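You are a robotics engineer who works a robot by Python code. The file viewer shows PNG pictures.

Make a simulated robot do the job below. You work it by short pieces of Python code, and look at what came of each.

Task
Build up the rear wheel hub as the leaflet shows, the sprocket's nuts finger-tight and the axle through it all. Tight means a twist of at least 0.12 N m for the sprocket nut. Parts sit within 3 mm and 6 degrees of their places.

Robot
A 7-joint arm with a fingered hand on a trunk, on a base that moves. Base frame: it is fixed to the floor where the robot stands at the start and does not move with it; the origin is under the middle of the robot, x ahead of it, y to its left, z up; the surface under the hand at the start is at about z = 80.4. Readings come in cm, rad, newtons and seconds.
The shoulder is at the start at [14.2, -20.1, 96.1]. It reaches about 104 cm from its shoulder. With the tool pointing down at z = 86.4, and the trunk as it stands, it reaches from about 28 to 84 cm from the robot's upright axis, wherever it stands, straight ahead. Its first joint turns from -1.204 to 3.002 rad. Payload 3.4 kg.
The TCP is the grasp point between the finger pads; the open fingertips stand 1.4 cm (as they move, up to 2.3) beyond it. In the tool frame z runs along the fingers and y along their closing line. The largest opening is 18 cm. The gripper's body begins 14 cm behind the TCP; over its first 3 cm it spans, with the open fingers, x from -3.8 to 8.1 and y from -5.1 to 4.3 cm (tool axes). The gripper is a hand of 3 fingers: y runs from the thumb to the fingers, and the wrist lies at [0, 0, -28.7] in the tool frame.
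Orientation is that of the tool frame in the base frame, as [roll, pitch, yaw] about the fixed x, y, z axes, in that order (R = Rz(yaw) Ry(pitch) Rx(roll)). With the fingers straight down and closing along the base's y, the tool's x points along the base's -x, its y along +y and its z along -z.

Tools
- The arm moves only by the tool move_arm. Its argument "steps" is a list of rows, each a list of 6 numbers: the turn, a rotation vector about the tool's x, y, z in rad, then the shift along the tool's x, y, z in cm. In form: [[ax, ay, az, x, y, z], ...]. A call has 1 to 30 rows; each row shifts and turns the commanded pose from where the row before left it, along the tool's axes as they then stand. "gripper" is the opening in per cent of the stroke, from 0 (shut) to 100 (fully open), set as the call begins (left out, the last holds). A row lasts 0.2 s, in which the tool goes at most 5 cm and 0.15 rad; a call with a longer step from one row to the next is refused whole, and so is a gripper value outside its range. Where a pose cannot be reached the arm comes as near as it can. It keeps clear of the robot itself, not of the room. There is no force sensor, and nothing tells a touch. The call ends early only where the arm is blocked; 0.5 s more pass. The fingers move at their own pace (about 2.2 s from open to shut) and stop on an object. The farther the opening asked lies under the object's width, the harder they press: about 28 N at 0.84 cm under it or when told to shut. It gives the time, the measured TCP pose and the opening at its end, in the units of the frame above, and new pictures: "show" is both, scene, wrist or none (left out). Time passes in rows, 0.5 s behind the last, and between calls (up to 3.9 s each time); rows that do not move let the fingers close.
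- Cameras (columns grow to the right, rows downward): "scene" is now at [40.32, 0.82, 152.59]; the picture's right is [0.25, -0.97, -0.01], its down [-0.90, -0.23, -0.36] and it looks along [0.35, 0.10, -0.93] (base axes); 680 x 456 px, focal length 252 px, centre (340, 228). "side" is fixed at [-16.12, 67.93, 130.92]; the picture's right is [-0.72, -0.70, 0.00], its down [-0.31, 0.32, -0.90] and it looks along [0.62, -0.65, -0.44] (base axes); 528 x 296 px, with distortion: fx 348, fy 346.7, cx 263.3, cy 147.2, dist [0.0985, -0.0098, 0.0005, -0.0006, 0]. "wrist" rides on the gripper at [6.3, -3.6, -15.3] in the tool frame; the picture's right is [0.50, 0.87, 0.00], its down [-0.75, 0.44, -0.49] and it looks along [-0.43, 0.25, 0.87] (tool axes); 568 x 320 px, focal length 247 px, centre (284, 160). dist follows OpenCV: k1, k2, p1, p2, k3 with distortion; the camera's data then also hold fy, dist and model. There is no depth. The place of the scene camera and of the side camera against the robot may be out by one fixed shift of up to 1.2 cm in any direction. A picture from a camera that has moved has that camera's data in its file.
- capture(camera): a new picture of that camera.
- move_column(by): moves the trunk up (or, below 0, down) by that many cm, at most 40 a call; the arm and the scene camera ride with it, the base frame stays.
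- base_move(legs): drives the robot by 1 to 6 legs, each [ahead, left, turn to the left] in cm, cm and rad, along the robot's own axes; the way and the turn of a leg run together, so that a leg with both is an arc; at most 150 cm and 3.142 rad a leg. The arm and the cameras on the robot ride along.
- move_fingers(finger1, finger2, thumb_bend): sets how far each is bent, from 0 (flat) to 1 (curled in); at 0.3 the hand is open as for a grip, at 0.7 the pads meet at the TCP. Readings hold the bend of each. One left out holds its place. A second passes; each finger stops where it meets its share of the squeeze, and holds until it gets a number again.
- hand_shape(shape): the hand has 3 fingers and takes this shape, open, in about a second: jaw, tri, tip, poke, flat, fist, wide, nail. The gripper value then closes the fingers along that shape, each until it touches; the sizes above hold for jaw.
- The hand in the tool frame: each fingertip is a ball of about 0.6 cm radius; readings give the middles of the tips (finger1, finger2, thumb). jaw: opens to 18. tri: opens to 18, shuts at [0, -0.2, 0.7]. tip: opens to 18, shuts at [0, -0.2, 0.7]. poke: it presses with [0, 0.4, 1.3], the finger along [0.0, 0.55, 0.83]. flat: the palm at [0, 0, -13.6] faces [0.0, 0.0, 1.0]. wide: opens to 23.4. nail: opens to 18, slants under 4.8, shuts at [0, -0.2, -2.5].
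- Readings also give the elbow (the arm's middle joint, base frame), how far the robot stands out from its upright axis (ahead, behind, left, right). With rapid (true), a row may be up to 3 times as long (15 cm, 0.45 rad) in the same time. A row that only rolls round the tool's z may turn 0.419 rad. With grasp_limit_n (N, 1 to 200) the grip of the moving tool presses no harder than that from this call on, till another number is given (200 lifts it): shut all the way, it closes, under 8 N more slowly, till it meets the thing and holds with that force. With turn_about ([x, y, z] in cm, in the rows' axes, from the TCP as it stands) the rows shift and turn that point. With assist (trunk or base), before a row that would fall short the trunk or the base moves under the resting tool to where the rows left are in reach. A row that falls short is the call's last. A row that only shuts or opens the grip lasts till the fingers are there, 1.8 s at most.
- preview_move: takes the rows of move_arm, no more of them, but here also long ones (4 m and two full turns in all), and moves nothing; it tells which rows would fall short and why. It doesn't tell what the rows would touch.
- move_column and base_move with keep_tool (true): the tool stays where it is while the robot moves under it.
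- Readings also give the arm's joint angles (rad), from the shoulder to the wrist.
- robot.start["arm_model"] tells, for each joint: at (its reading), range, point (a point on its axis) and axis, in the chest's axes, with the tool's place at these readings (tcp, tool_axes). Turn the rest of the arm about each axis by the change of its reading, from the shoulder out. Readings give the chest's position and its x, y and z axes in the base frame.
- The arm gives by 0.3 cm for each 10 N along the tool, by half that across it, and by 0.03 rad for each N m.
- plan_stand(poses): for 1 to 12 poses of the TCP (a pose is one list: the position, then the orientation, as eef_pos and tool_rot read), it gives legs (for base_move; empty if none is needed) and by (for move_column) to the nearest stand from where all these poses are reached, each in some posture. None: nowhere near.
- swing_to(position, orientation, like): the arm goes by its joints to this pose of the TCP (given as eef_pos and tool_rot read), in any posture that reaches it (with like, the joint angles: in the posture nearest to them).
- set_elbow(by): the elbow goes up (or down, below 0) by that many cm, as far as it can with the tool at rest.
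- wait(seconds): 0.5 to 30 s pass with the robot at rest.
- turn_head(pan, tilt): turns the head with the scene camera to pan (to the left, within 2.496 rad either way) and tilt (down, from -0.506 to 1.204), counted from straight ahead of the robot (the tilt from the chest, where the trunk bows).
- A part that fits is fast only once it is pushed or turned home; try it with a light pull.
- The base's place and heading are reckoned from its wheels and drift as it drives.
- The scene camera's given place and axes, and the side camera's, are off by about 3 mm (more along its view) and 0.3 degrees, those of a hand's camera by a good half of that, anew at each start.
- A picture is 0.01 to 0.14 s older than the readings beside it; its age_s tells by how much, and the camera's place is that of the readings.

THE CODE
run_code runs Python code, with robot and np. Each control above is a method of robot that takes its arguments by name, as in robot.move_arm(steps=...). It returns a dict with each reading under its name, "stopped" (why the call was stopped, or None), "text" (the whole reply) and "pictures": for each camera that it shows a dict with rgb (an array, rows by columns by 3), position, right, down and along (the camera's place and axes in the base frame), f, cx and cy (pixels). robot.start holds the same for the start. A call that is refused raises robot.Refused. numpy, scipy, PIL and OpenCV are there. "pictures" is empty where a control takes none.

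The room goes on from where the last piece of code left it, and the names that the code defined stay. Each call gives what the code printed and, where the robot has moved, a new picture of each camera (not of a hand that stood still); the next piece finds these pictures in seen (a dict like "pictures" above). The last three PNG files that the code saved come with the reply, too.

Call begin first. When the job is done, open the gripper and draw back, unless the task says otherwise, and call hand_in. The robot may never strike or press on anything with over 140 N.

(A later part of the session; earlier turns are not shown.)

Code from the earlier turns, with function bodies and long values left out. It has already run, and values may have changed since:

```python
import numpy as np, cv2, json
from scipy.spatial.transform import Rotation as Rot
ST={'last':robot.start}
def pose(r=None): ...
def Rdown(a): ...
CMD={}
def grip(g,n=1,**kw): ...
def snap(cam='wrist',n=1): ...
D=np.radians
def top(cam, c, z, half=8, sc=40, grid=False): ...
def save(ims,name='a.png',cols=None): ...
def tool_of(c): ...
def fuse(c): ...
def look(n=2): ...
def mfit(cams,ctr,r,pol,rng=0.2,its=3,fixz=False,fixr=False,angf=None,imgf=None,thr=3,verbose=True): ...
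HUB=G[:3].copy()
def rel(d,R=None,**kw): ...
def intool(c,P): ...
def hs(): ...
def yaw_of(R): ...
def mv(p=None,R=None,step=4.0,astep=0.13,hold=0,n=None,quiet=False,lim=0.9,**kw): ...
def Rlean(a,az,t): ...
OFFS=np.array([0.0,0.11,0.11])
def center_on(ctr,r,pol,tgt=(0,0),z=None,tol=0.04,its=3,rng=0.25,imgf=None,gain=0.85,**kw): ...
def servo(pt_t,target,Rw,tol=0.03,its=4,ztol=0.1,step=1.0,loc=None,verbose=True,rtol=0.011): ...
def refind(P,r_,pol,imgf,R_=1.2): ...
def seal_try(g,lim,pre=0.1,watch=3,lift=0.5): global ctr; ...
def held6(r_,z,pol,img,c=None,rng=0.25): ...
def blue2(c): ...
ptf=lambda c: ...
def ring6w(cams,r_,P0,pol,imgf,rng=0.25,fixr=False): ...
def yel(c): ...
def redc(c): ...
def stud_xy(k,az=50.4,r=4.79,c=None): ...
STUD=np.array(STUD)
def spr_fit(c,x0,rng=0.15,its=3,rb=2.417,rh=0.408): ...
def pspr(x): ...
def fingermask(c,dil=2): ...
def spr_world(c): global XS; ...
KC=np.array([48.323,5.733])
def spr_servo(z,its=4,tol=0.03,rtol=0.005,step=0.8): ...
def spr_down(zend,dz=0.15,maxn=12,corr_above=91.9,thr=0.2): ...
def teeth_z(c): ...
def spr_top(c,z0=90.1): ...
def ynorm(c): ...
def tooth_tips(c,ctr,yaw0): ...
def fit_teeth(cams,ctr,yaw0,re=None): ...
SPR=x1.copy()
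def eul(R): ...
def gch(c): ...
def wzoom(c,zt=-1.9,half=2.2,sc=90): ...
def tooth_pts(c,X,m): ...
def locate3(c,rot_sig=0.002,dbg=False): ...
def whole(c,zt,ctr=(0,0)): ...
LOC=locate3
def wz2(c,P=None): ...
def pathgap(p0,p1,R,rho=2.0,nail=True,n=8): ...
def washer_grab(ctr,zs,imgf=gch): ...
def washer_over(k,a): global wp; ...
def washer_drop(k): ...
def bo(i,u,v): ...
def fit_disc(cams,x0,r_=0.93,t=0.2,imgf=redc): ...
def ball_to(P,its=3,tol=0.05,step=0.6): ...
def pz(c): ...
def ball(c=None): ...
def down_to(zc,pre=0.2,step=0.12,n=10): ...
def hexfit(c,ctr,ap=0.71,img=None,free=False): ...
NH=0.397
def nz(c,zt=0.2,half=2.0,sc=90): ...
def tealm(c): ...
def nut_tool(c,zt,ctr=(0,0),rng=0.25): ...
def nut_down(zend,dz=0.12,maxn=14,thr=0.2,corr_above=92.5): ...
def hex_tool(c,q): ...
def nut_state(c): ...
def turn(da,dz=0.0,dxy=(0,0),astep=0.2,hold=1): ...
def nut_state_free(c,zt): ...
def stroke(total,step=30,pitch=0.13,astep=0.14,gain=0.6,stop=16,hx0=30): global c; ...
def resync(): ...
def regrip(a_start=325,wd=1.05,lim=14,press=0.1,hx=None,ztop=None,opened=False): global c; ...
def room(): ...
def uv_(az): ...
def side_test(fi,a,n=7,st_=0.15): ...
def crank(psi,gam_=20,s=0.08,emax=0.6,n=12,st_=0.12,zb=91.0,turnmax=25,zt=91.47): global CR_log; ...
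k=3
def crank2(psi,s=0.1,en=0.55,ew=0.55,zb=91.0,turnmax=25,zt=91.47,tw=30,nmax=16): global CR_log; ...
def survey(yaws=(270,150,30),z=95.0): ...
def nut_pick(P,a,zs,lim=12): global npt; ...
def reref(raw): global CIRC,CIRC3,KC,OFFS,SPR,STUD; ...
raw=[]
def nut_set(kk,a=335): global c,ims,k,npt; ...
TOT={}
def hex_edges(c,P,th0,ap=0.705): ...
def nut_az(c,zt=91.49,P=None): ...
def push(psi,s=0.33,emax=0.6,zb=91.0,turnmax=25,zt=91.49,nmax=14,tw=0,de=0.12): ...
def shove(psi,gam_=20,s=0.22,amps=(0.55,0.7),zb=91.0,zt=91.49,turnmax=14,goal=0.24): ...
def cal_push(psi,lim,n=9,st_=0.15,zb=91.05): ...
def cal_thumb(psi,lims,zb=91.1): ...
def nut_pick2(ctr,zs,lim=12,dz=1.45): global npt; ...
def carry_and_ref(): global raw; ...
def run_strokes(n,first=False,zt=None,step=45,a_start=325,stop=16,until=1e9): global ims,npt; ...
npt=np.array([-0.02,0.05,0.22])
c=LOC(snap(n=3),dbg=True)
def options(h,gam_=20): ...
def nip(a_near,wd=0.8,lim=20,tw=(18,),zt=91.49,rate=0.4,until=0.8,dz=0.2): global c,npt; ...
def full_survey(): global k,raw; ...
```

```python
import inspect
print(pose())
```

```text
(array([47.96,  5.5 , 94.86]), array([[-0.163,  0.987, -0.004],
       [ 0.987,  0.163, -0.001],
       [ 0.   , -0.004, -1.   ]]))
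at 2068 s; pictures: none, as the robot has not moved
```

```python
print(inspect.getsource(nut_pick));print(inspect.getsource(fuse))
resync();grip(2.4/18*100,1);rel([0,0,2.5],step=2)
mv([38.4,-1.6,95],Rdown(D(290)),step=2.5,astep=0.15,quiet=True,hold=2);hs()
mv([38.4,-1.6,90],Rdown(D(290)),step=2.5,astep=0.15,quiet=True,hold=2)
c=look();save([c['rgb'],top(c,[38.4,-1.6],81.35,4,50,True)],'a.png');print(tool_of(c))
```

```text
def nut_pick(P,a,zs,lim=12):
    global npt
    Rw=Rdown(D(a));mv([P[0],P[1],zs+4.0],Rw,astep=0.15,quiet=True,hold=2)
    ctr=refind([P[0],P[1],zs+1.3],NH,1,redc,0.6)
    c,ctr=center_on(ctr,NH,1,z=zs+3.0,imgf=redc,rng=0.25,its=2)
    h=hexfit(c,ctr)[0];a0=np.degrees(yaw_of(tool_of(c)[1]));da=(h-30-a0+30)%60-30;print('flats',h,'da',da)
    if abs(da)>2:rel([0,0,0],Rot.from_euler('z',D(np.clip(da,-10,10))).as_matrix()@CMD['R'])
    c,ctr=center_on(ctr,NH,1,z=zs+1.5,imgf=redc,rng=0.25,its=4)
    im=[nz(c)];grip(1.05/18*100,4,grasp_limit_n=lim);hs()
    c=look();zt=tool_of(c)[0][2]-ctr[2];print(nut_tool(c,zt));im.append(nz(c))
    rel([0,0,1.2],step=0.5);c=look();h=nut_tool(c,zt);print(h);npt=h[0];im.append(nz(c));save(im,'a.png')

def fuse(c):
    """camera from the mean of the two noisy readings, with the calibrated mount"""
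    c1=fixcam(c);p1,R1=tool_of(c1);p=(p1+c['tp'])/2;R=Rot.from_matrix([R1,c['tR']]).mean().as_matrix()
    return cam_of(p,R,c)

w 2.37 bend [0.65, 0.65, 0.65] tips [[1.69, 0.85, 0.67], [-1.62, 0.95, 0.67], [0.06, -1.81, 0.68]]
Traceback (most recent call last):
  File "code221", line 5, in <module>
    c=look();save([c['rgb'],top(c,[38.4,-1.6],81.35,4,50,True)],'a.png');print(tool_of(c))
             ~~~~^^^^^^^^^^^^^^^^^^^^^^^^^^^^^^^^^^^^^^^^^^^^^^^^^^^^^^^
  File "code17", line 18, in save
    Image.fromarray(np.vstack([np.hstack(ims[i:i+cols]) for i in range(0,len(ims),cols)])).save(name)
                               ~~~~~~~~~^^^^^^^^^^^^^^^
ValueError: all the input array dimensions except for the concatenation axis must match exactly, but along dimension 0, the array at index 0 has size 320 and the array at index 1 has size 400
at 2074 s; pictures: scene, wrist, side
```

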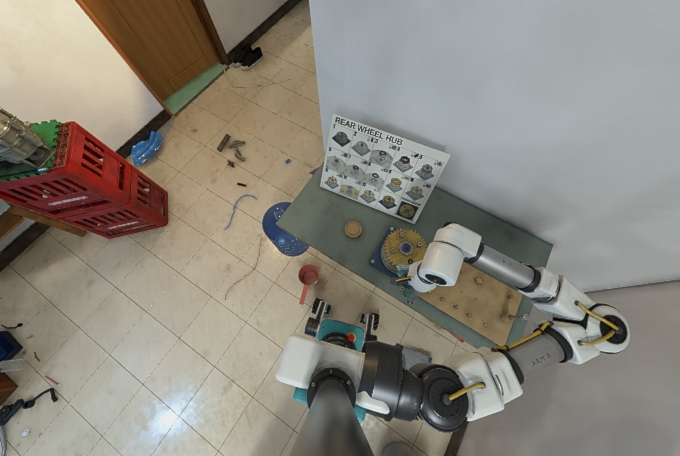

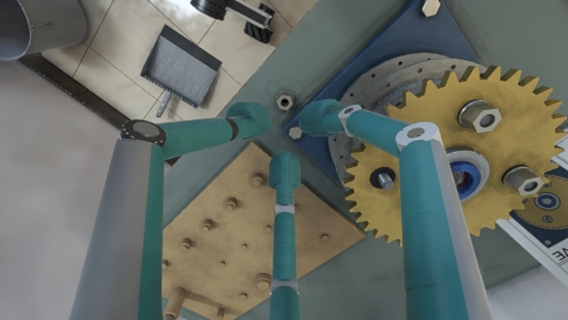

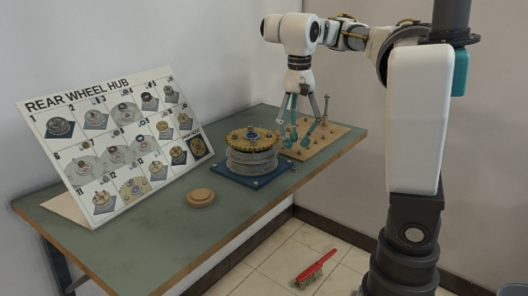

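```python
c=look();ctr=refind([38.375,-1.62,81.35],NH,1,redc,0.6);print(ctr)
c=look();print(hexfit(c,ctr));save([top(c,[38.4,-1.6],81.33,4,60,True)],'a.png')
def hubgap(p,R,rho):
    g1=[];g2=[]
    for az in (30,150,270):
        d=np.array([np.cos(D(az)),np.sin(D(az)),0]);t=d*rho+[0,0,0.67];kn=d*(rho*0.55+5.2)+[0,0,-7.3];b=d*3+[0,0,-14.5]
        for q,r in [(t+(kn-t)*s_,0.71+0.25*s_) for s_ in np.linspace(0,1,12)]+[(kn+(b-kn)*s_,1.0) for s_ in np.linspace(0,1,12)]:
            Q=p+R@q;dr=np.linalg.norm(Q[:2]-HUB[:2])-7.65;dz=Q[2]-90.15
            g1.append(np.hypot(max(dr,0),max(dz,0))+min(max(dr,dz),0)-r)
            u=Rot.from_euler('z',-D(5.55)).as_matrix()[:2,:2]@(Q[:2]-HUB[:2]);e=np.r_[np.abs(u)-8.75,Q[2]-81.31]
            g2.append(np.linalg.norm(np.maximum(e,0))+min(e.max(),0)-r)
    return round(min(g1),2),round(min(g2),2)
for a in (270,277,284,290,297,305):
    for t in (0,4,7,10):
        R=Rlean(D(a),D(215),D(t));p=np.array([ctr[0],ctr[1],80.85])-R@[0,0,0.67]
        print(a,t,hubgap(p,R,1.62),hubgap(p,R,1.2))
```

```text
[38.275 -1.52  81.35 ]
(9.0, 0.71, 1.21)
270 0 (np.float64(-1.34), np.float64(0.11)) (np.float64(-1.17), np.float64(0.33))
270 4 (np.float64(-0.8), np.float64(0.2)) (np.float64(-0.62), np.float64(0.41))
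270 7 (np.float64(-0.37), np.float64(0.28)) (np.float64(-0.2), np.float64(0.47))
270 10 (np.float64(0.07), np.float64(0.35)) (np.float64(0.24), np.float64(0.54))
277 0 (np.float64(-0.77), np.float64(0.23)) (np.float64(-0.64), np.float64(0.43))
277 4 (np.float64(-0.25), np.float64(0.27)) (np.float64(-0.1), np.float64(0.47))
277 7 (np.float64(0.17), np.float64(0.3)) (np.float64(0.31), np.float64(0.5))
277 10 (np.float64(0.59), np.float64(0.33)) (np.float64(0.74), np.float64(0.54))
284 0 (np.float64(-0.13), np.float64(0.03)) (np.float64(-0.03), np.float64(0.27))
284 4 (np.float64(0.38), np.float64(0.08)) (np.float64(0.49), np.float64(0.32))
284 7 (np.float64(0.79), np.float64(0.12)) (np.float64(0.9), np.float64(0.35))
284 10 (np.float64(1.2), np.float64(0.15)) (np.float64(1.32), np.float64(0.39))
290 0 (np.float64(0.46), np.float64(-0.11)) (np.float64(0.53), np.float64(0.15))
290 4 (np.float64(0.97), np.float64(-0.06)) (np.float64(1.05), np.float64(0.2))
290 7 (np.float64(1.36), np.float64(-0.02)) (np.float64(1.45), np.float64(0.24))
290 10 (np.float64(1.77), np.float64(0.03)) (np.float64(1.86), np.float64(0.28))
297 0 (np.float64(1.18), np.float64(-0.26)) (np.float64(1.22), np.float64(0.02))
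297 4 (np.float64(1.68), np.float64(-0.19)) (np.float64(1.73), np.float64(0.08))
297 7 (np.float64(2.07), np.float64(-0.14)) (np.float64(2.12), np.float64(0.12))
297 10 (np.float64(2.47), np.float64(-0.09)) (np.float64(2.53), np.float64(0.17))
305 0 (np.float64(2.02), np.float64(-0.38)) (np.float64(2.03), np.float64(-0.1))
305 4 (np.float64(2.52), np.float64(-0.3)) (np.float64(2.54), np.float64(-0.03))
305 7 (np.float64(2.91), np.float64(-0.24)) (np.float64(2.92), np.float64(0.02))
305 10 (np.float64(3.18), np.float64(-0.18)) (np.float64(3.25), np.float64(0.07))
at 2074 s; pictures: a.png
```

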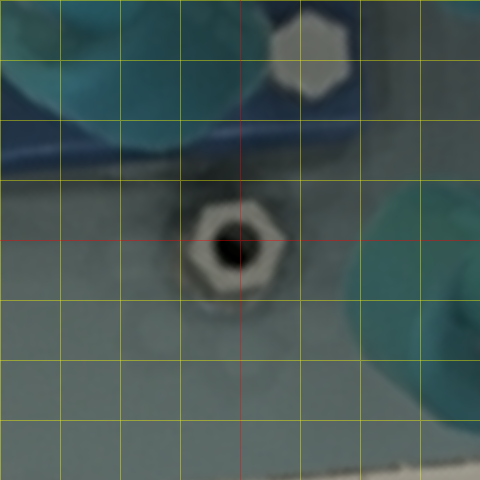

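```python
grip(2.0/18*100,3)
Rw=Rdown(D(286.5));off=np.array([-0.17,-0.05,0])
mv(np.r_[ctr[:2]+off[:2],86],Rw,step=1.5,quiet=True,hold=2)
tg=(Rw.T@(-off))[:2];print(tg)
c,ctr=center_on(ctr,NH,1,tgt=tg,z=83.6,imgf=redc,rng=0.25,its=3,thr=2)
print(hexfit(c,ctr),np.degrees(yaw_of(tool_of(c)[1]))%360);hs()
save([top(c,ctr,81.33,4,60,True)],'a.png')
```

```text
[-0.     0.177]
  obj [38.363 -1.549 81.35 ] 0.399 tool [38.109 -1.464 86.05 ] d [ 0.103 -0.143 -2.45 ] tilt [-2.2 -4.1 -0. ]
  obj [38.272 -1.636 81.35 ] 0.415 tool [38.174 -1.551 83.716] d [-0.063 -0.139  0.   ] tilt [-2.1 -4.1 -0. ]
  obj [38.321 -1.613 81.35 ] 0.407 tool [38.221 -1.62  83.624] d [-0.061 -0.047  0.   ] tilt [-2.3 -4.1 -0. ]
(11.0, 0.71, 1.2) 286.04374973962547
w 1.92 bend [0.66, 0.66, 0.66] tips [[1.38, 0.81, 0.73], [-1.44, 0.72, 0.64], [-0.04, -1.54, 0.79]]
at 2078 s; pictures: scene, wrist, side, a.png
```

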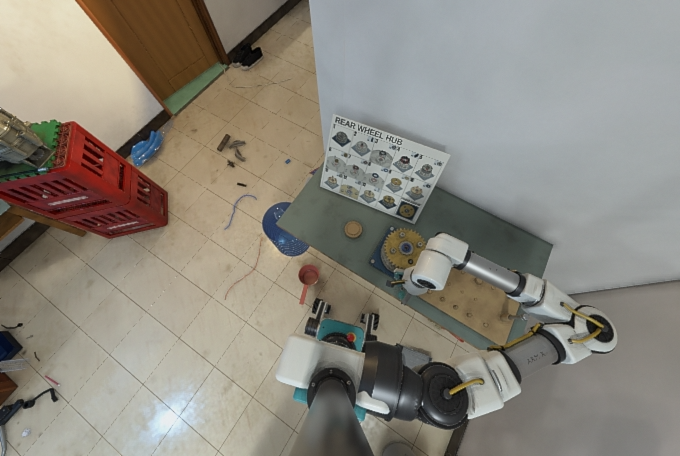

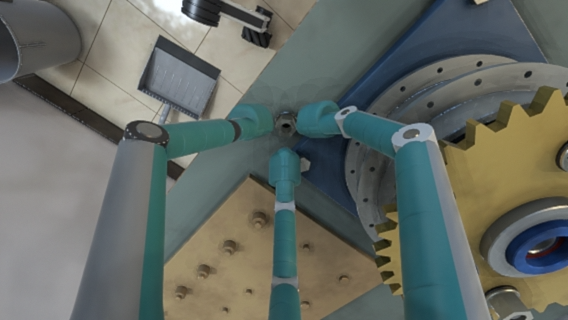

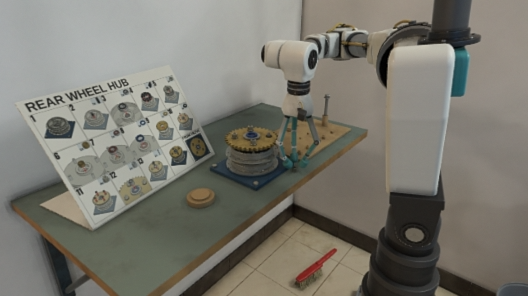

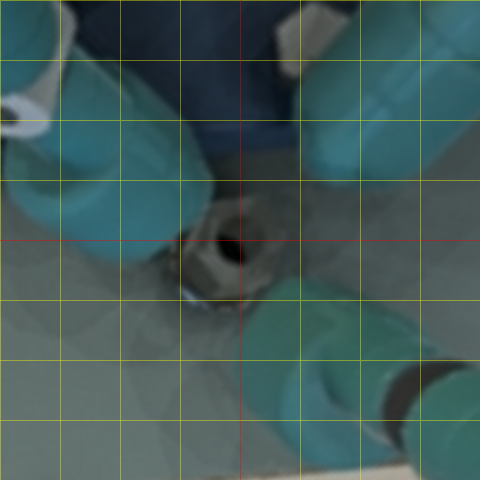

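```python
im=[]
for z in (82.6,82.0,81.62):
    c,ctr=center_on(ctr,NH,1,tgt=(0,0.13),z=z,imgf=redc,rng=0.2,its=2,thr=2,tol=0.06);hs();print(pose()[0]-CMD['p']);im.append(nz(c))
save(im,'a.png')
```

```text
obj [38.322 -1.612 81.35 ] 0.406 tool [38.221 -1.62  83.624] d [-0.015 -0.034 -1.024] tilt [-2.3 -4.1 -0. ]
  obj [38.319 -1.539 81.35 ] 0.414 tool [38.18  -1.609 82.629] d [0.019 0.033 0.   ] tilt [-1.1 -3.2 -0. ]
w 1.92 bend [0.66, 0.66, 0.66] tips [[1.38, 0.81, 0.73], [-1.44, 0.72, 0.64], [-0.04, -1.54, 0.79]]
[0.09  0.275 0.194]
  obj [38.321 -1.537 81.35 ] 0.414 tool [38.18  -1.609 82.629] d [ 0.02   0.034 -0.629] tilt [-1.1 -3.2 -0. ]
  obj [38.27  -1.667 81.35 ] 0.409 tool [38.223 -1.699 82.049] d [-0.074 -0.005  0.   ] tilt [-2.3 -4.1 -0. ]
w 1.92 bend [0.66, 0.66, 0.66] tips [[1.38, 0.81, 0.73], [-1.44, 0.72, 0.64], [-0.04, -1.54, 0.79]]
[0.15  0.151 0.152]
  obj [38.272 -1.667 81.35 ] 0.41 tool [38.223 -1.699 82.049] d [-0.073 -0.005 -0.429] tilt [-2.3 -4.1 -0. ]
  obj [38.328 -1.542 81.35 ] 0.409 tool [38.197 -1.573 81.559] d [ 0.007 -0.005  0.   ] tilt [-2.6 -2.9 -0. ]
w 1.92 bend [0.66, 0.66, 0.66] tips [[1.38, 0.81, 0.73], [-1.44, 0.72, 0.64], [-0.04, -1.54, 0.79]]
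[0.143 0.246 0.152]
at 2080 s; pictures: scene, wrist, side, a.png
```

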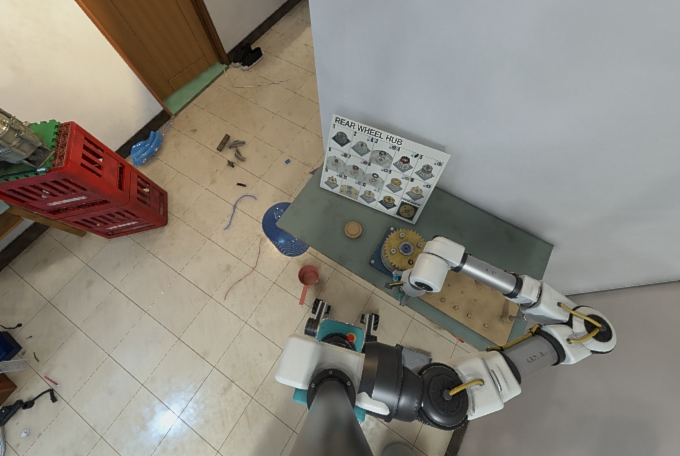

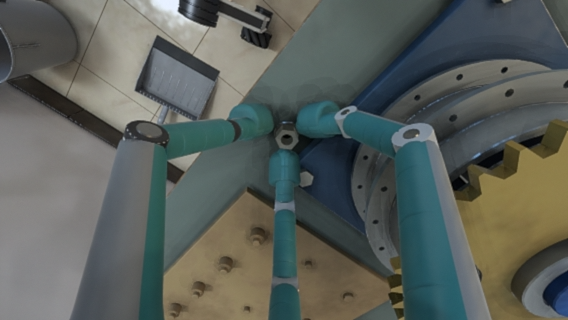

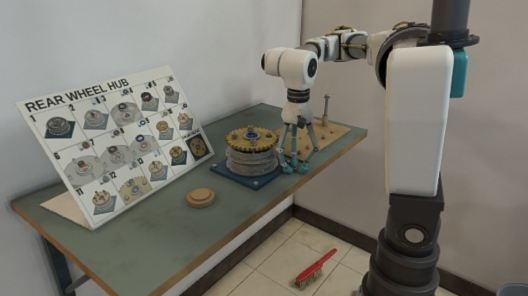

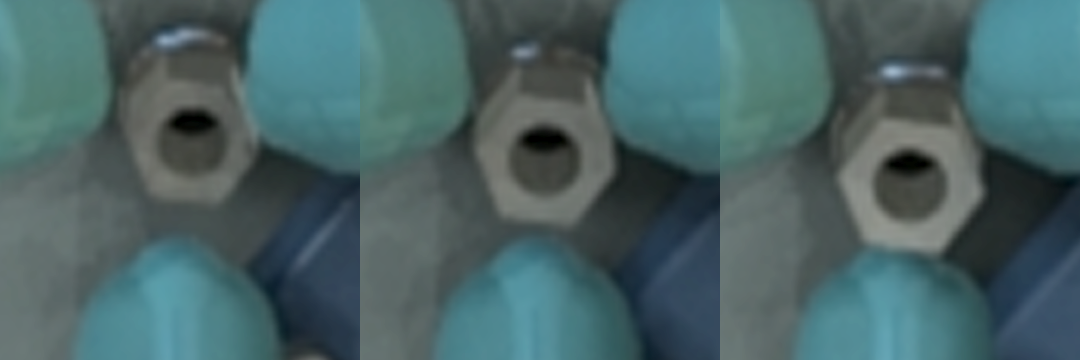

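```python
im=[nz(c)];grip(1.05/18*100,4,grasp_limit_n=12);hs()
c=look();zt=tool_of(c)[0][2]-ctr[2];print(zt,nut_tool(c,zt));im.append(nz(c))
rel([-0.15,-0.1,1.6],step=0.5);c=look();h=nut_tool(c,zt);print(h);npt=h[0];im.append(nz(c));save(im,'a.png');hs()
```

```text
w 1.35 bend [0.68, 0.68, 0.67] tips [[0.9, 0.51, 0.59], [-0.85, 0.6, 0.67], [0.0, -1.18, 0.64]]
0.18259255210170977 (array([-0.003, -0.012,  0.183]), np.float64(0.411), np.float64(0.005), 48)
(array([ 0.007, -0.016,  0.183]), np.float64(0.417), np.float64(0.009), 48)
w 1.35 bend [0.68, 0.68, 0.67] tips [[0.9, 0.51, 0.59], [-0.85, 0.6, 0.67], [0.0, -1.18, 0.64]]
at 2083 s; pictures: scene, wrist, side, a.png
```

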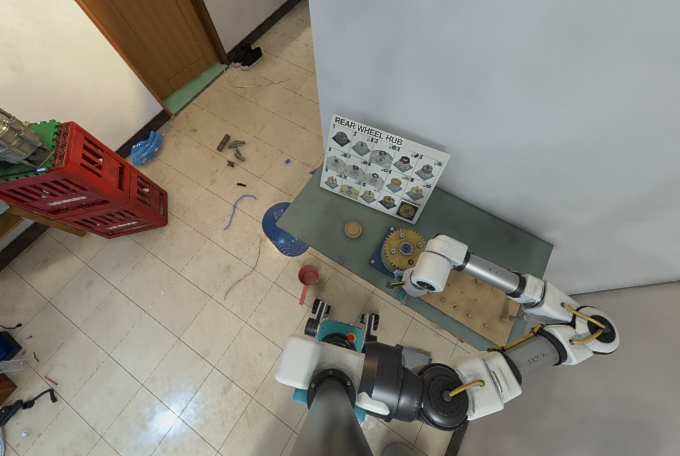

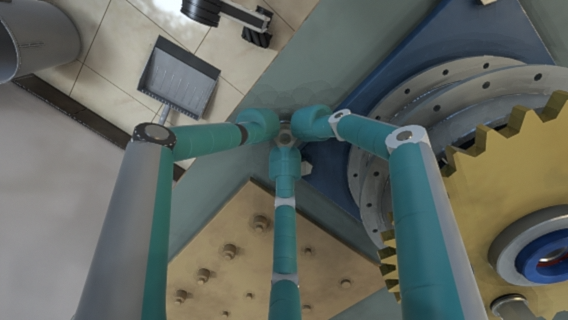

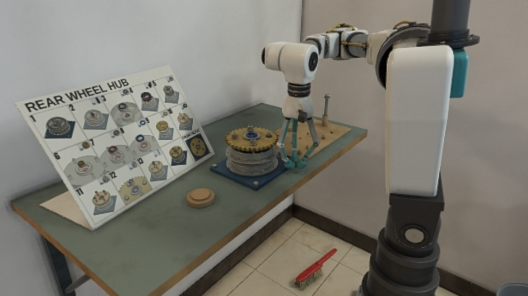

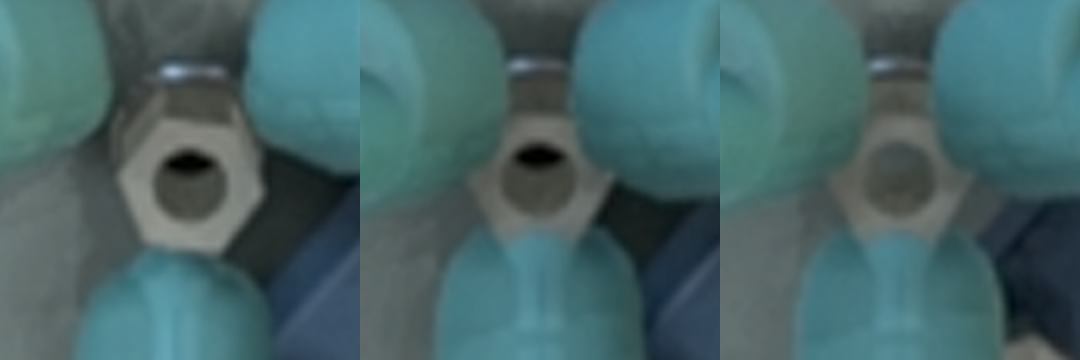

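```python
rel([-0.5,-0.4,3],step=1.0,hold=0);mv([37.6,-2.1,96.5],step=2,quiet=True,hold=1)
V=carry_and_ref();print(STUD,OFFS,KC)
```

```text
w 1.42 bend [0.68, 0.68, 0.67] tips [[0.9, 0.51, 0.59], [-0.91, 0.48, 0.59], [0.07, -1.05, 0.53]]
n 57 2 [] med 0.64 [-0.057  0.181 -0.011] [0.9 0.5 3.2]
n 51 2 [] med 0.42 [-0.004  0.101  0.061] [-1.3 -0.   2.3]
n 65 1 [] med 0.58 [-0.057  0.14   0.016] [-0.5  0.7  2.2]
[48.347  5.85  90.082] tilt [0.19 0.11] yaw 6.26 re 7.186 [22, 23, 22] 0.26
[48.34   5.818 91.05   1.606] n [28, 32, 31] med 0.014
OFFS [-0.038  0.142  0.027] dyaw 0.57 shift [0.023 0.091] sprocket [0.036 0.072]
[[51.366  9.546 91.291]
 [44.629  8.84  91.309]
 [45.327  2.109 91.253]
 [52.066  2.805 91.271]] [-0.038  0.142  0.027] [48.346  5.824]
at 2099 s; pictures: scene, wrist, side, b.png
```

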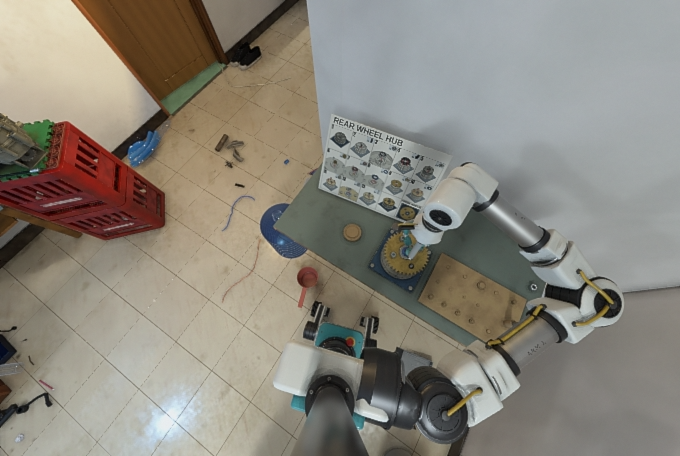

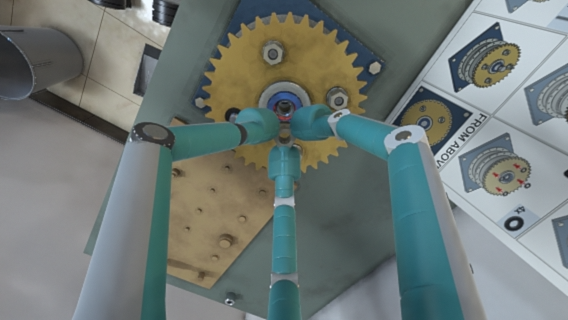

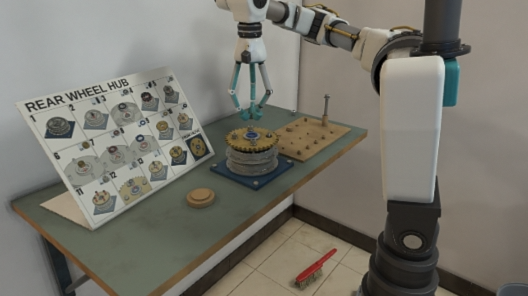

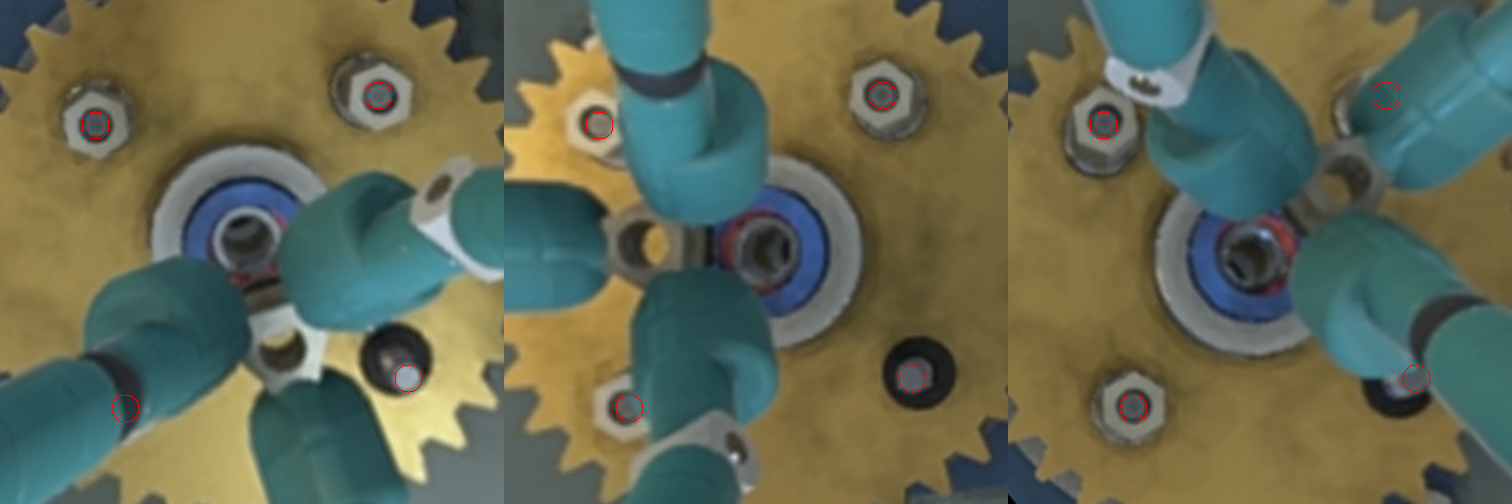

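```python
npt=np.array([0.05,0,0.13]);nut_set(2,a=325)
```

```text
q7 -2.466
n 21 2 [19, 17] med 0.87 [-0.065  0.109  0.062] [-0.2 -2.   1.6]
(array([ 0.047, -0.098,  0.13 ]), np.float64(0.422), np.float64(0.006), 48)
  at [45.488  2.265 95.337] d [-0.162 -0.155 -2.237] rot [-4.8  2.5  7.2]
  at [45.26   2.036 93.143] d [ 0.067  0.073 -0.043] rot [1.  3.3 2.3]
  at [45.406  2.121 93.131] d [-0.08  -0.012 -0.031] rot [2.2 3.2 3.5]
  at [45.321  2.164 93.105] d [ 0.005 -0.055 -0.005] rot [1.6 4.2 3.5]
  at [45.175  2.151 93.083] d [ 0.152 -0.042  0.017] rot [1.8 3.4 2.1]
  P [45.192  2.118 93.079] d [ 0.135 -0.009] in hand [ 0.013 -0.113] lag 0.0
  P [45.269  2.128 92.965] d [ 0.058 -0.019] in hand [ 0.013 -0.114] lag 0.01
  P [45.325  2.1   92.939] d [0.002 0.009] in hand [ 0.03  -0.109] lag 0.1
  P [45.368  2.15  92.808] d [-0.041 -0.041] in hand [ 0.026 -0.108] lag 0.09
  P [45.413  2.144 92.649] d [-0.086 -0.035] in hand [ 0.027 -0.108] lag 0.05
  P [45.316  2.043 92.545] d [0.011 0.066] in hand [ 0.029 -0.107] lag 0.07
  P [45.317  2.128 92.425] d [ 0.01  -0.018] in hand [ 0.029 -0.11 ] lag 0.07
  P [45.32   2.088 92.308] d [0.007 0.021] in hand [ 0.028 -0.109] lag 0.07
  P [45.296  2.081 92.187] d [0.031 0.028] in hand [ 0.035 -0.103] lag 0.07
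  P [45.281  2.119 92.083] d [ 0.046 -0.01 ] in hand [ 0.03  -0.111] lag 0.08
  P [45.303  2.117 92.026] d [ 0.024 -0.008] in hand [ 0.014 -0.089] lag 0.15
  P [45.315  2.118 91.999] d [ 0.012 -0.009] in hand [ 0.004 -0.081] lag 0.24
at 2112 s; pictures: scene, wrist, side, a.png
```

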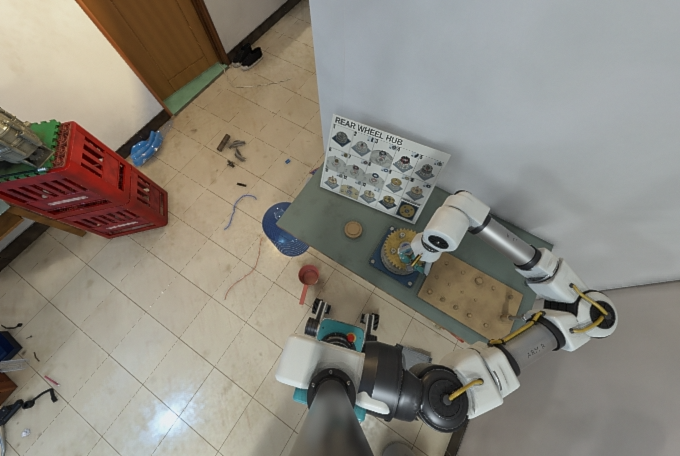

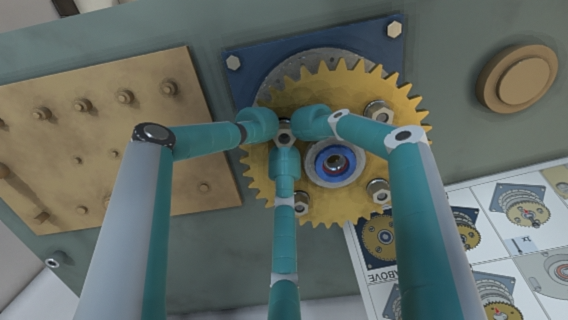

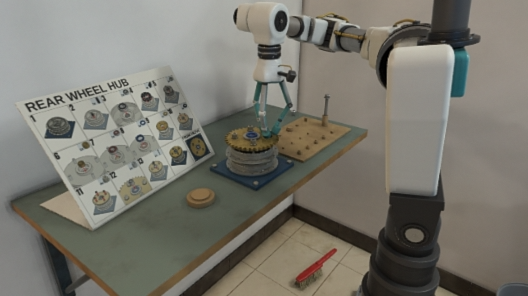

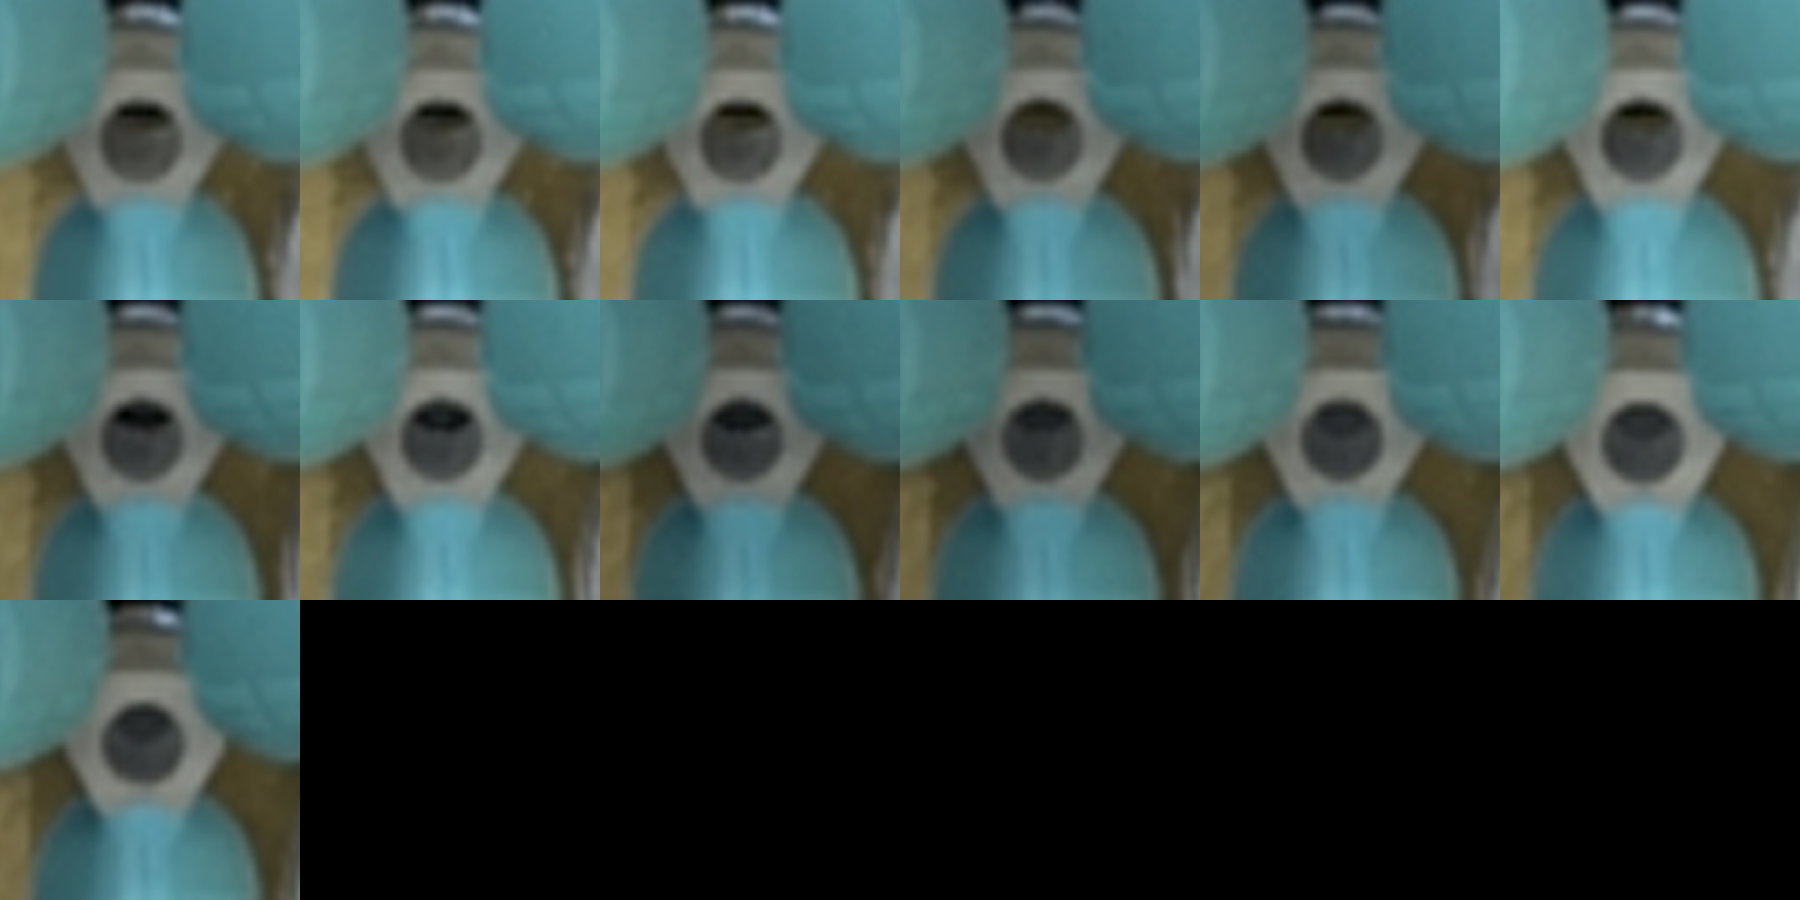

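```python
c=LOC(snap(n=2));p,R,q,zt,hx=nut_state(c);print(p,q,zt,hx)
P=np.r_[STUD[k][:2],(zt+92.08)/2];npt=intool(c,P);print(npt)
ims=[];TOT[k]=0;zt=run_strokes(1,first=True,step=60,until=1290);save(ims,'a.png',cols=6)
```

```text
[45.365  2.182 92.129] [ 0.006 -0.08   0.13 ] 91.96992381881289 29.999999999999996
[-0.01  -0.082  0.104]
a  265.3 give -0.03 rd -0.30 nut  267.3 hex 32 top 92.06 ray 92.07 lag 0.51 d [0.02 0.02] w 1.44 rho [1.06 1.07 0.96]
a  205.0 give -0.35 rd -0.58 nut  206.0 hex 31 top 92.08 ray 92.03 lag 0.55 d [ 0.01 -0.05] w 1.44 rho [1.08 1.06 0.95]
a  144.9 give -0.44 rd -0.63 nut  144.9 hex 30 top 92.03 ray 92.01 lag 0.53 d [-0.04 -0.  ] w 1.45 rho [1.1  1.12 0.95]
a   84.9 give -0.43 rd -0.61 nut   85.9 hex 31 top 91.94 ray 91.98 lag 0.47 d [ 0.02 -0.03] w 1.38 rho [1.11 1.11 1.08]
a   39.9 give -0.45 rd -0.65 nut   41.9 hex 32 top 91.85 ray 92.01 lag 0.40 d [-0.01 -0.07] w 1.38 rho [1.06 1.15 1.01]
== total 283 expected top 91.96
at 2121 s; pictures: scene, wrist, side, a.png
```

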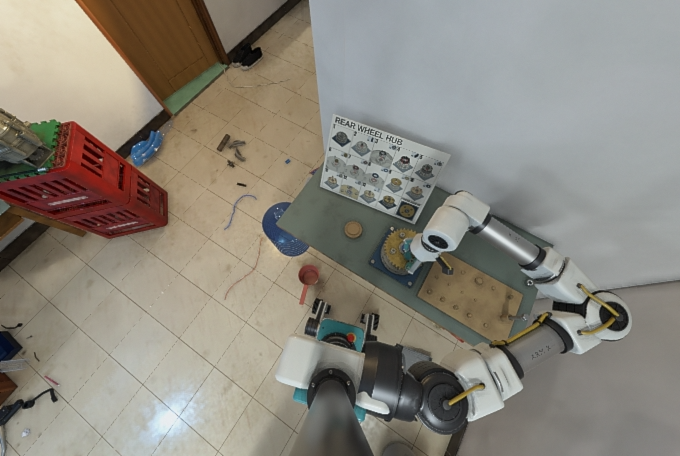

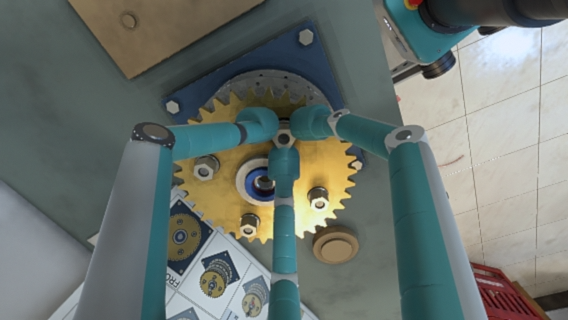

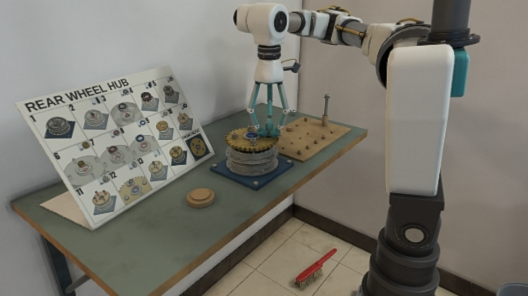

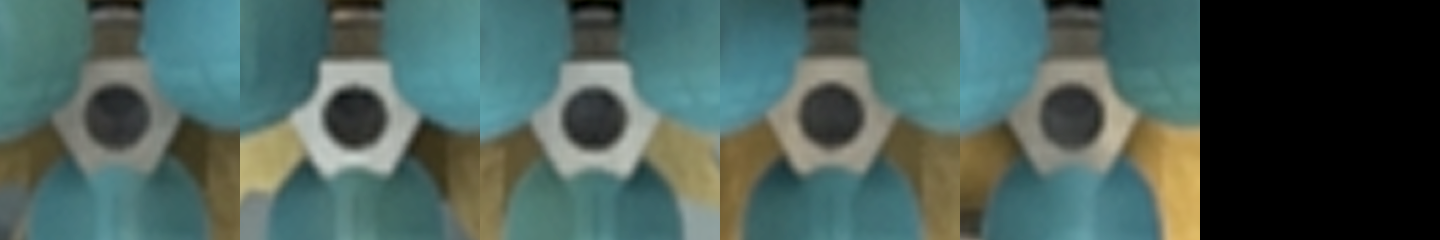

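```python
ims=[];zt=run_strokes(5,first=False,zt=zt,step=60,until=1290);save(ims,'a.png',cols=8)
```

```text
free: top 91.99 nut az 11.0 -> a 281.0
   at [45.351  2.118 92.05 ] top 92.013 hex 29.3 q7 -1.702
a  220.5 give -0.50 rd -0.72 nut  224.5 hex 34 top 92.11 ray 91.91 lag 0.28 d [ 0.07 -0.01] w 1.2 rho [0.99 1.23 1.02]
a  160.5 give -0.49 rd -0.65 nut  161.5 hex 31 top 92.06 ray 91.92 lag 0.25 d [0.04 0.01] w 1.29 rho [1.09 1.18 0.97]
a  100.6 give -0.43 rd -0.70 nut  102.6 hex 32 top 92.00 ray 91.87 lag 0.21 d [ 0.02 -0.06] w 1.26 rho [1.14 1.19 0.98]
a   40.3 give -0.71 rd -0.92 nut   45.3 hex 35 top 91.89 ray 91.89 lag 0.13 d [-0.02 -0.11] w 1.25 rho [1.04 1.19 1.01]
== total 519 expected top 91.86
free: top 91.929 nut az 14.0 -> a 284.0
   at [45.319  2.119 91.864] top 91.917 hex 29.4 q7 -1.749
a  223.7 give -0.29 rd -0.57 nut  227.7 hex 34 top 91.90 ray 91.81 lag 0.22 d [ 0.12 -0.03] w 1.17 rho [1.04 1.14 1.17]
a  163.4 give -0.55 rd -0.79 nut  168.4 hex 35 top 91.92 ray 91.85 lag 0.26 d [0.04 0.  ] w 1.23 rho [1.07 1.16 1.13]
a  103.7 give -0.32 rd -0.60 nut  112.7 hex 39 top 91.83 ray 91.82 lag 0.19 d [ 0.03 -0.05] w 1.17 rho [1.06 1.15 1.12]
a   43.4 give -0.60 rd -0.82 nut   50.4 hex 37 top 91.81 ray 91.81 lag 0.20 d [-0.04 -0.05] w 1.16 rho [1.12 1.26 1.15]
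== total 753 expected top 91.77
free: top 91.838 nut az 20.0 -> a 290.0
   at [45.354  2.172 91.842] top 91.746 hex 30.4 q7 -1.855
a  229.6 give -0.45 rd -0.78 nut  233.6 hex 34 top 91.85 ray 91.71 lag 0.10 d [ 0.07 -0.04] w 1.5 rho [1.06 1.11 0.94]
a  169.6 give -0.39 rd -0.60 nut  171.6 hex 32 top 91.87 ray 91.77 lag 0.14 d [0.03 0.03] w 1.52 rho [1.12 1.16 1.05]
a  109.8 give -0.23 rd -0.53 nut  109.8 hex 30 top 91.80 ray 91.73 lag 0.09 d [ 0.08 -0.05] w 1.52 rho [1.1  1.12 1.01]
a   49.9 give -0.11 rd -0.35 nut   52.9 hex 33 top 91.77 ray 91.74 lag 0.09 d [ 0.04 -0.05] w 1.51 rho [1.01 1.2  1.06]
a   34.7 give -0.27 rd -0.53 nut   38.7 hex 34 top 91.69 ray 91.72 lag 0.01 d [ 0.02 -0.07] w 1.53 rho [1.01 1.19 1.07]
== total 1004 expected top 91.66
free: top 91.714 nut az 7.0 -> a 337.0
   at [45.356  2.137 91.699] top 91.637 hex 31.3 q7 -2.677
a  276.9 give -0.09 rd -0.46 nut  280.9 hex 34 top 91.72 ray 91.74 lag 0.04 d [-0.05  0.02] w 1.43 rho [1.   1.11 1.05]
a  216.7 give -0.25 rd -0.56 nut  217.7 hex 31 top 91.75 ray 91.61 lag 0.09 d [ 0.03 -0.05] w 1.35 rho [0.99 1.11 1.05]
a  156.7 give -0.33 rd -0.61 nut  159.7 hex 33 top 91.76 ray 91.65 lag 0.13 d [0.02 0.04] w 1.33 rho [1.08 1.18 1.08]
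a   97.0 give  0.00 rd -0.42 nut  100.0 hex 33 top 91.66 ray 91.57 lag 0.05 d [ 0.05 -0.06] w 1.38 rho [1.06 1.25 1.09]
a   50.9 give -0.15 rd -0.41 nut   53.9 hex 33 top 91.62 ray 91.65 lag 0.03 d [ 0.02 -0.08] w 1.42 rho [1.02 1.22 1.11]
== total 1287 expected top 91.54
at 2192 s; pictures: scene, wrist, side, a.png
```

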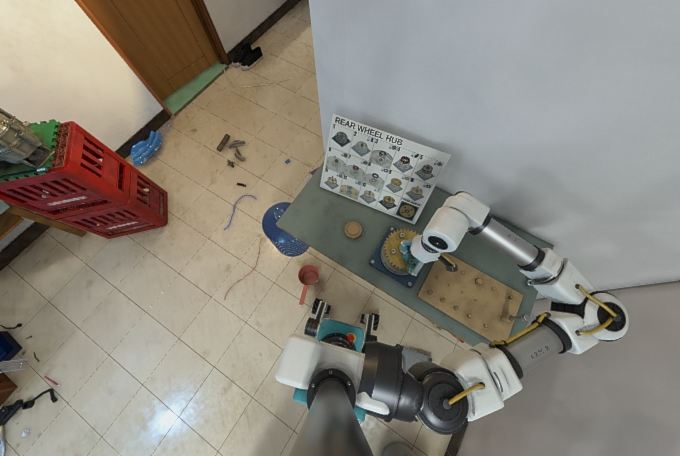

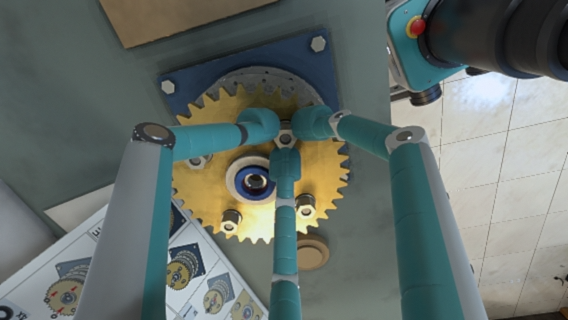

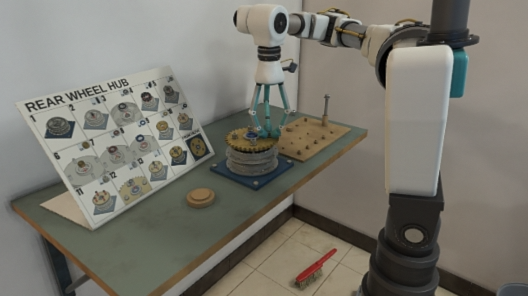

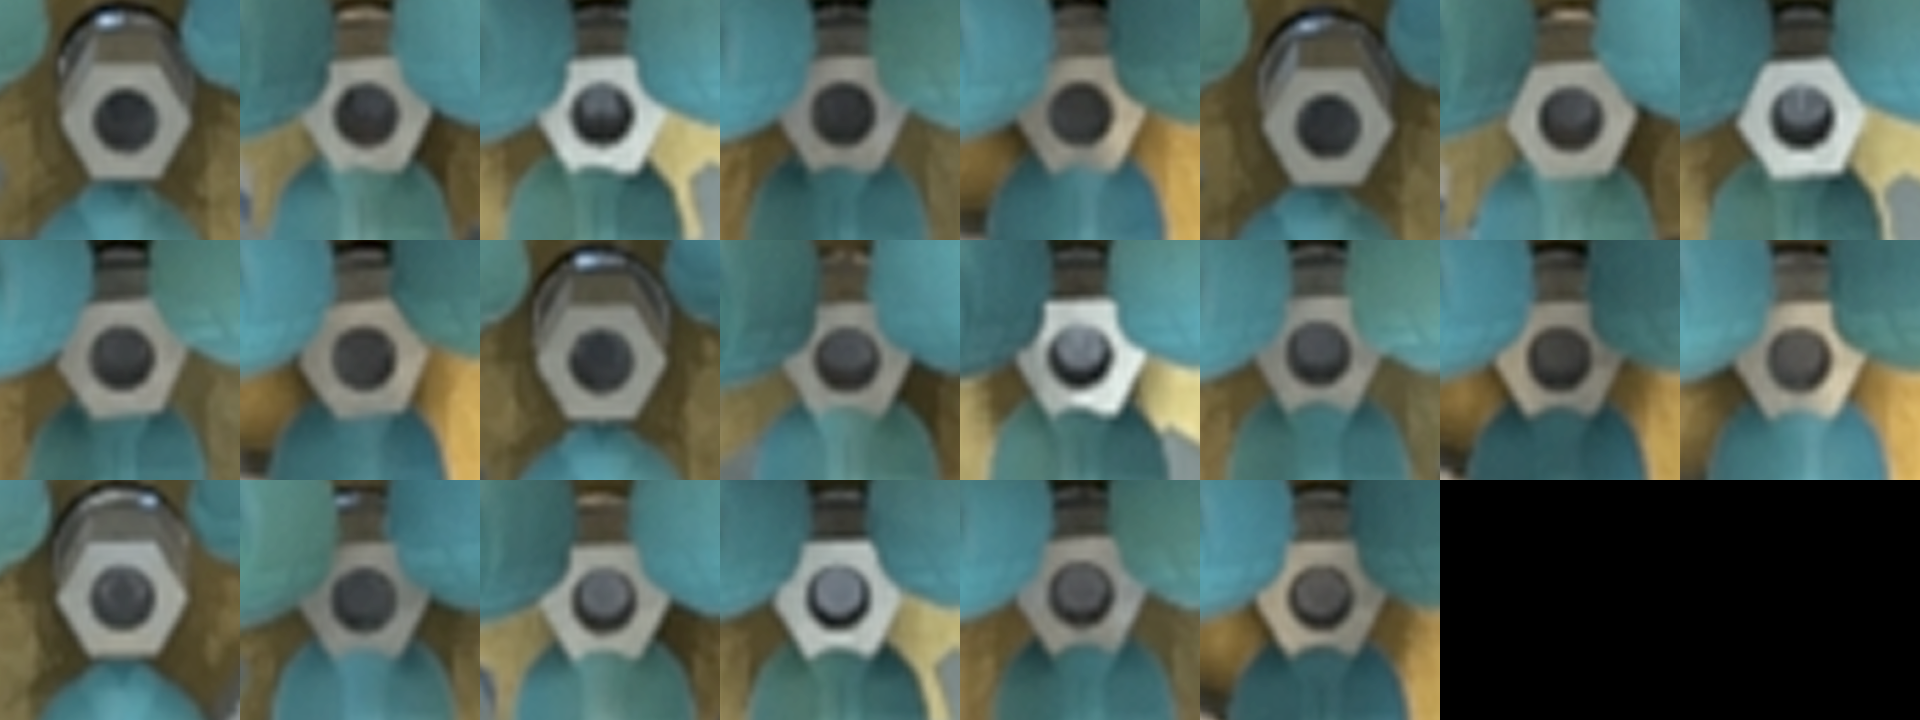

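```python
ims=[];npt=np.array([-0.02,0.05,0.22]);zt=regrip(a_start=300,ztop=91.57,wd=1.0,lim=14,press=0)
a0=np.degrees(yaw_of(CMD['R']))%360
L=stroke(min(228,12*int(room()/12)),step=12,pitch=0.1,astep=0.2,stop=17);save(ims,'a.png',cols=8);da=(a0-L[-1][0])%360-(L[-1][2]-30);print(TOT[k]+da)
```

```text
free: top 91.644 nut az 24.0 -> a 294.0
   at [45.322  2.087 91.627] top 91.502 hex 29.3 q7 -1.93
a  281.9 give -0.13 rd -0.59 nut  286.9 hex 35 top 91.64 ray 91.64 lag 0.13 d [-0.1 -0. ] w 1.12 rho [0.99 1.17 1.08]
a  269.6 give -0.45 rd -0.79 nut  269.6 hex 30 top 91.65 ray 91.61 lag 0.15 d [-0.04  0.01] w 1.18 rho [1.17 1.16 1.09]
a  257.9 give -0.10 rd -0.48 nut  255.9 hex 28 top 91.68 ray 91.58 lag 0.18 d [ 0.05 -0.01] w 1.26 rho [1.15 1.13 1.14]
a  245.8 give -0.18 rd -0.63 nut  248.8 hex 33 top 91.67 ray 91.54 lag 0.17 d [ 0.05 -0.02] w 1.14 rho [1.15 1.14 1.13]
a  233.8 give -0.19 rd -0.60 nut  236.8 hex 33 top 91.66 ray 91.52 lag 0.17 d [ 0.06 -0.  ] w 1.22 rho [1.14 1.18 1.11]
a  222.0 give -0.00 rd -0.40 nut  225.0 hex 33 top 91.65 ray 91.52 lag 0.16 d [ 0.01 -0.02] w 1.23 rho [1.19 1.19 1.08]
a  210.0 give -0.02 rd -0.38 nut  214.0 hex 34 top 91.67 ray 91.52 lag 0.18 d [ 0.01 -0.  ] w 1.23 rho [1.13 1.21 1.13]
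a  197.8 give -0.25 rd -0.53 nut  202.8 hex 35 top 91.71 ray 91.54 lag 0.23 d [-0.01 -0.01] w 1.22 rho [1.14 1.24 1.13]
a  185.8 give -0.21 rd -0.38 nut  189.8 hex 34 top 91.73 ray 91.59 lag 0.25 d [-0.02 -0.01] w 1.23 rho [1.15 1.21 1.15]
a  173.6 give -0.42 rd -0.59 nut  179.6 hex 36 top 91.69 ray 91.58 lag 0.22 d [ 0. -0.] w 1.23 rho [1.13 1.23 1.14]
a  161.8 give -0.19 rd -0.33 nut  174.8 hex 43 top 91.67 ray 91.57 lag 0.20 d [ 0.06 -0.01] w 1.28 rho [1.09 1.15 1.14]
a  149.7 give -0.25 rd -0.48 nut  162.7 hex 43 top 91.67 ray 91.55 lag 0.20 d [ 0.06 -0.  ] w 1.21 rho [1.1  1.27 1.12]
a  137.7 give -0.26 rd -0.46 nut  152.7 hex 45 top 91.70 ray 91.51 lag 0.23 d [0.06 0.04] w 1.18 rho [1.   1.09 0.93]
a  125.7 give -0.30 rd -0.49 nut  151.7 hex 56 top 91.74 ray 91.56 lag 0.28 d [-0.02  0.06] w 1.07 rho [1.06 1.24 1.02]
1429.4469063117044
at 2217 s; pictures: scene, wrist, side, a.png
```

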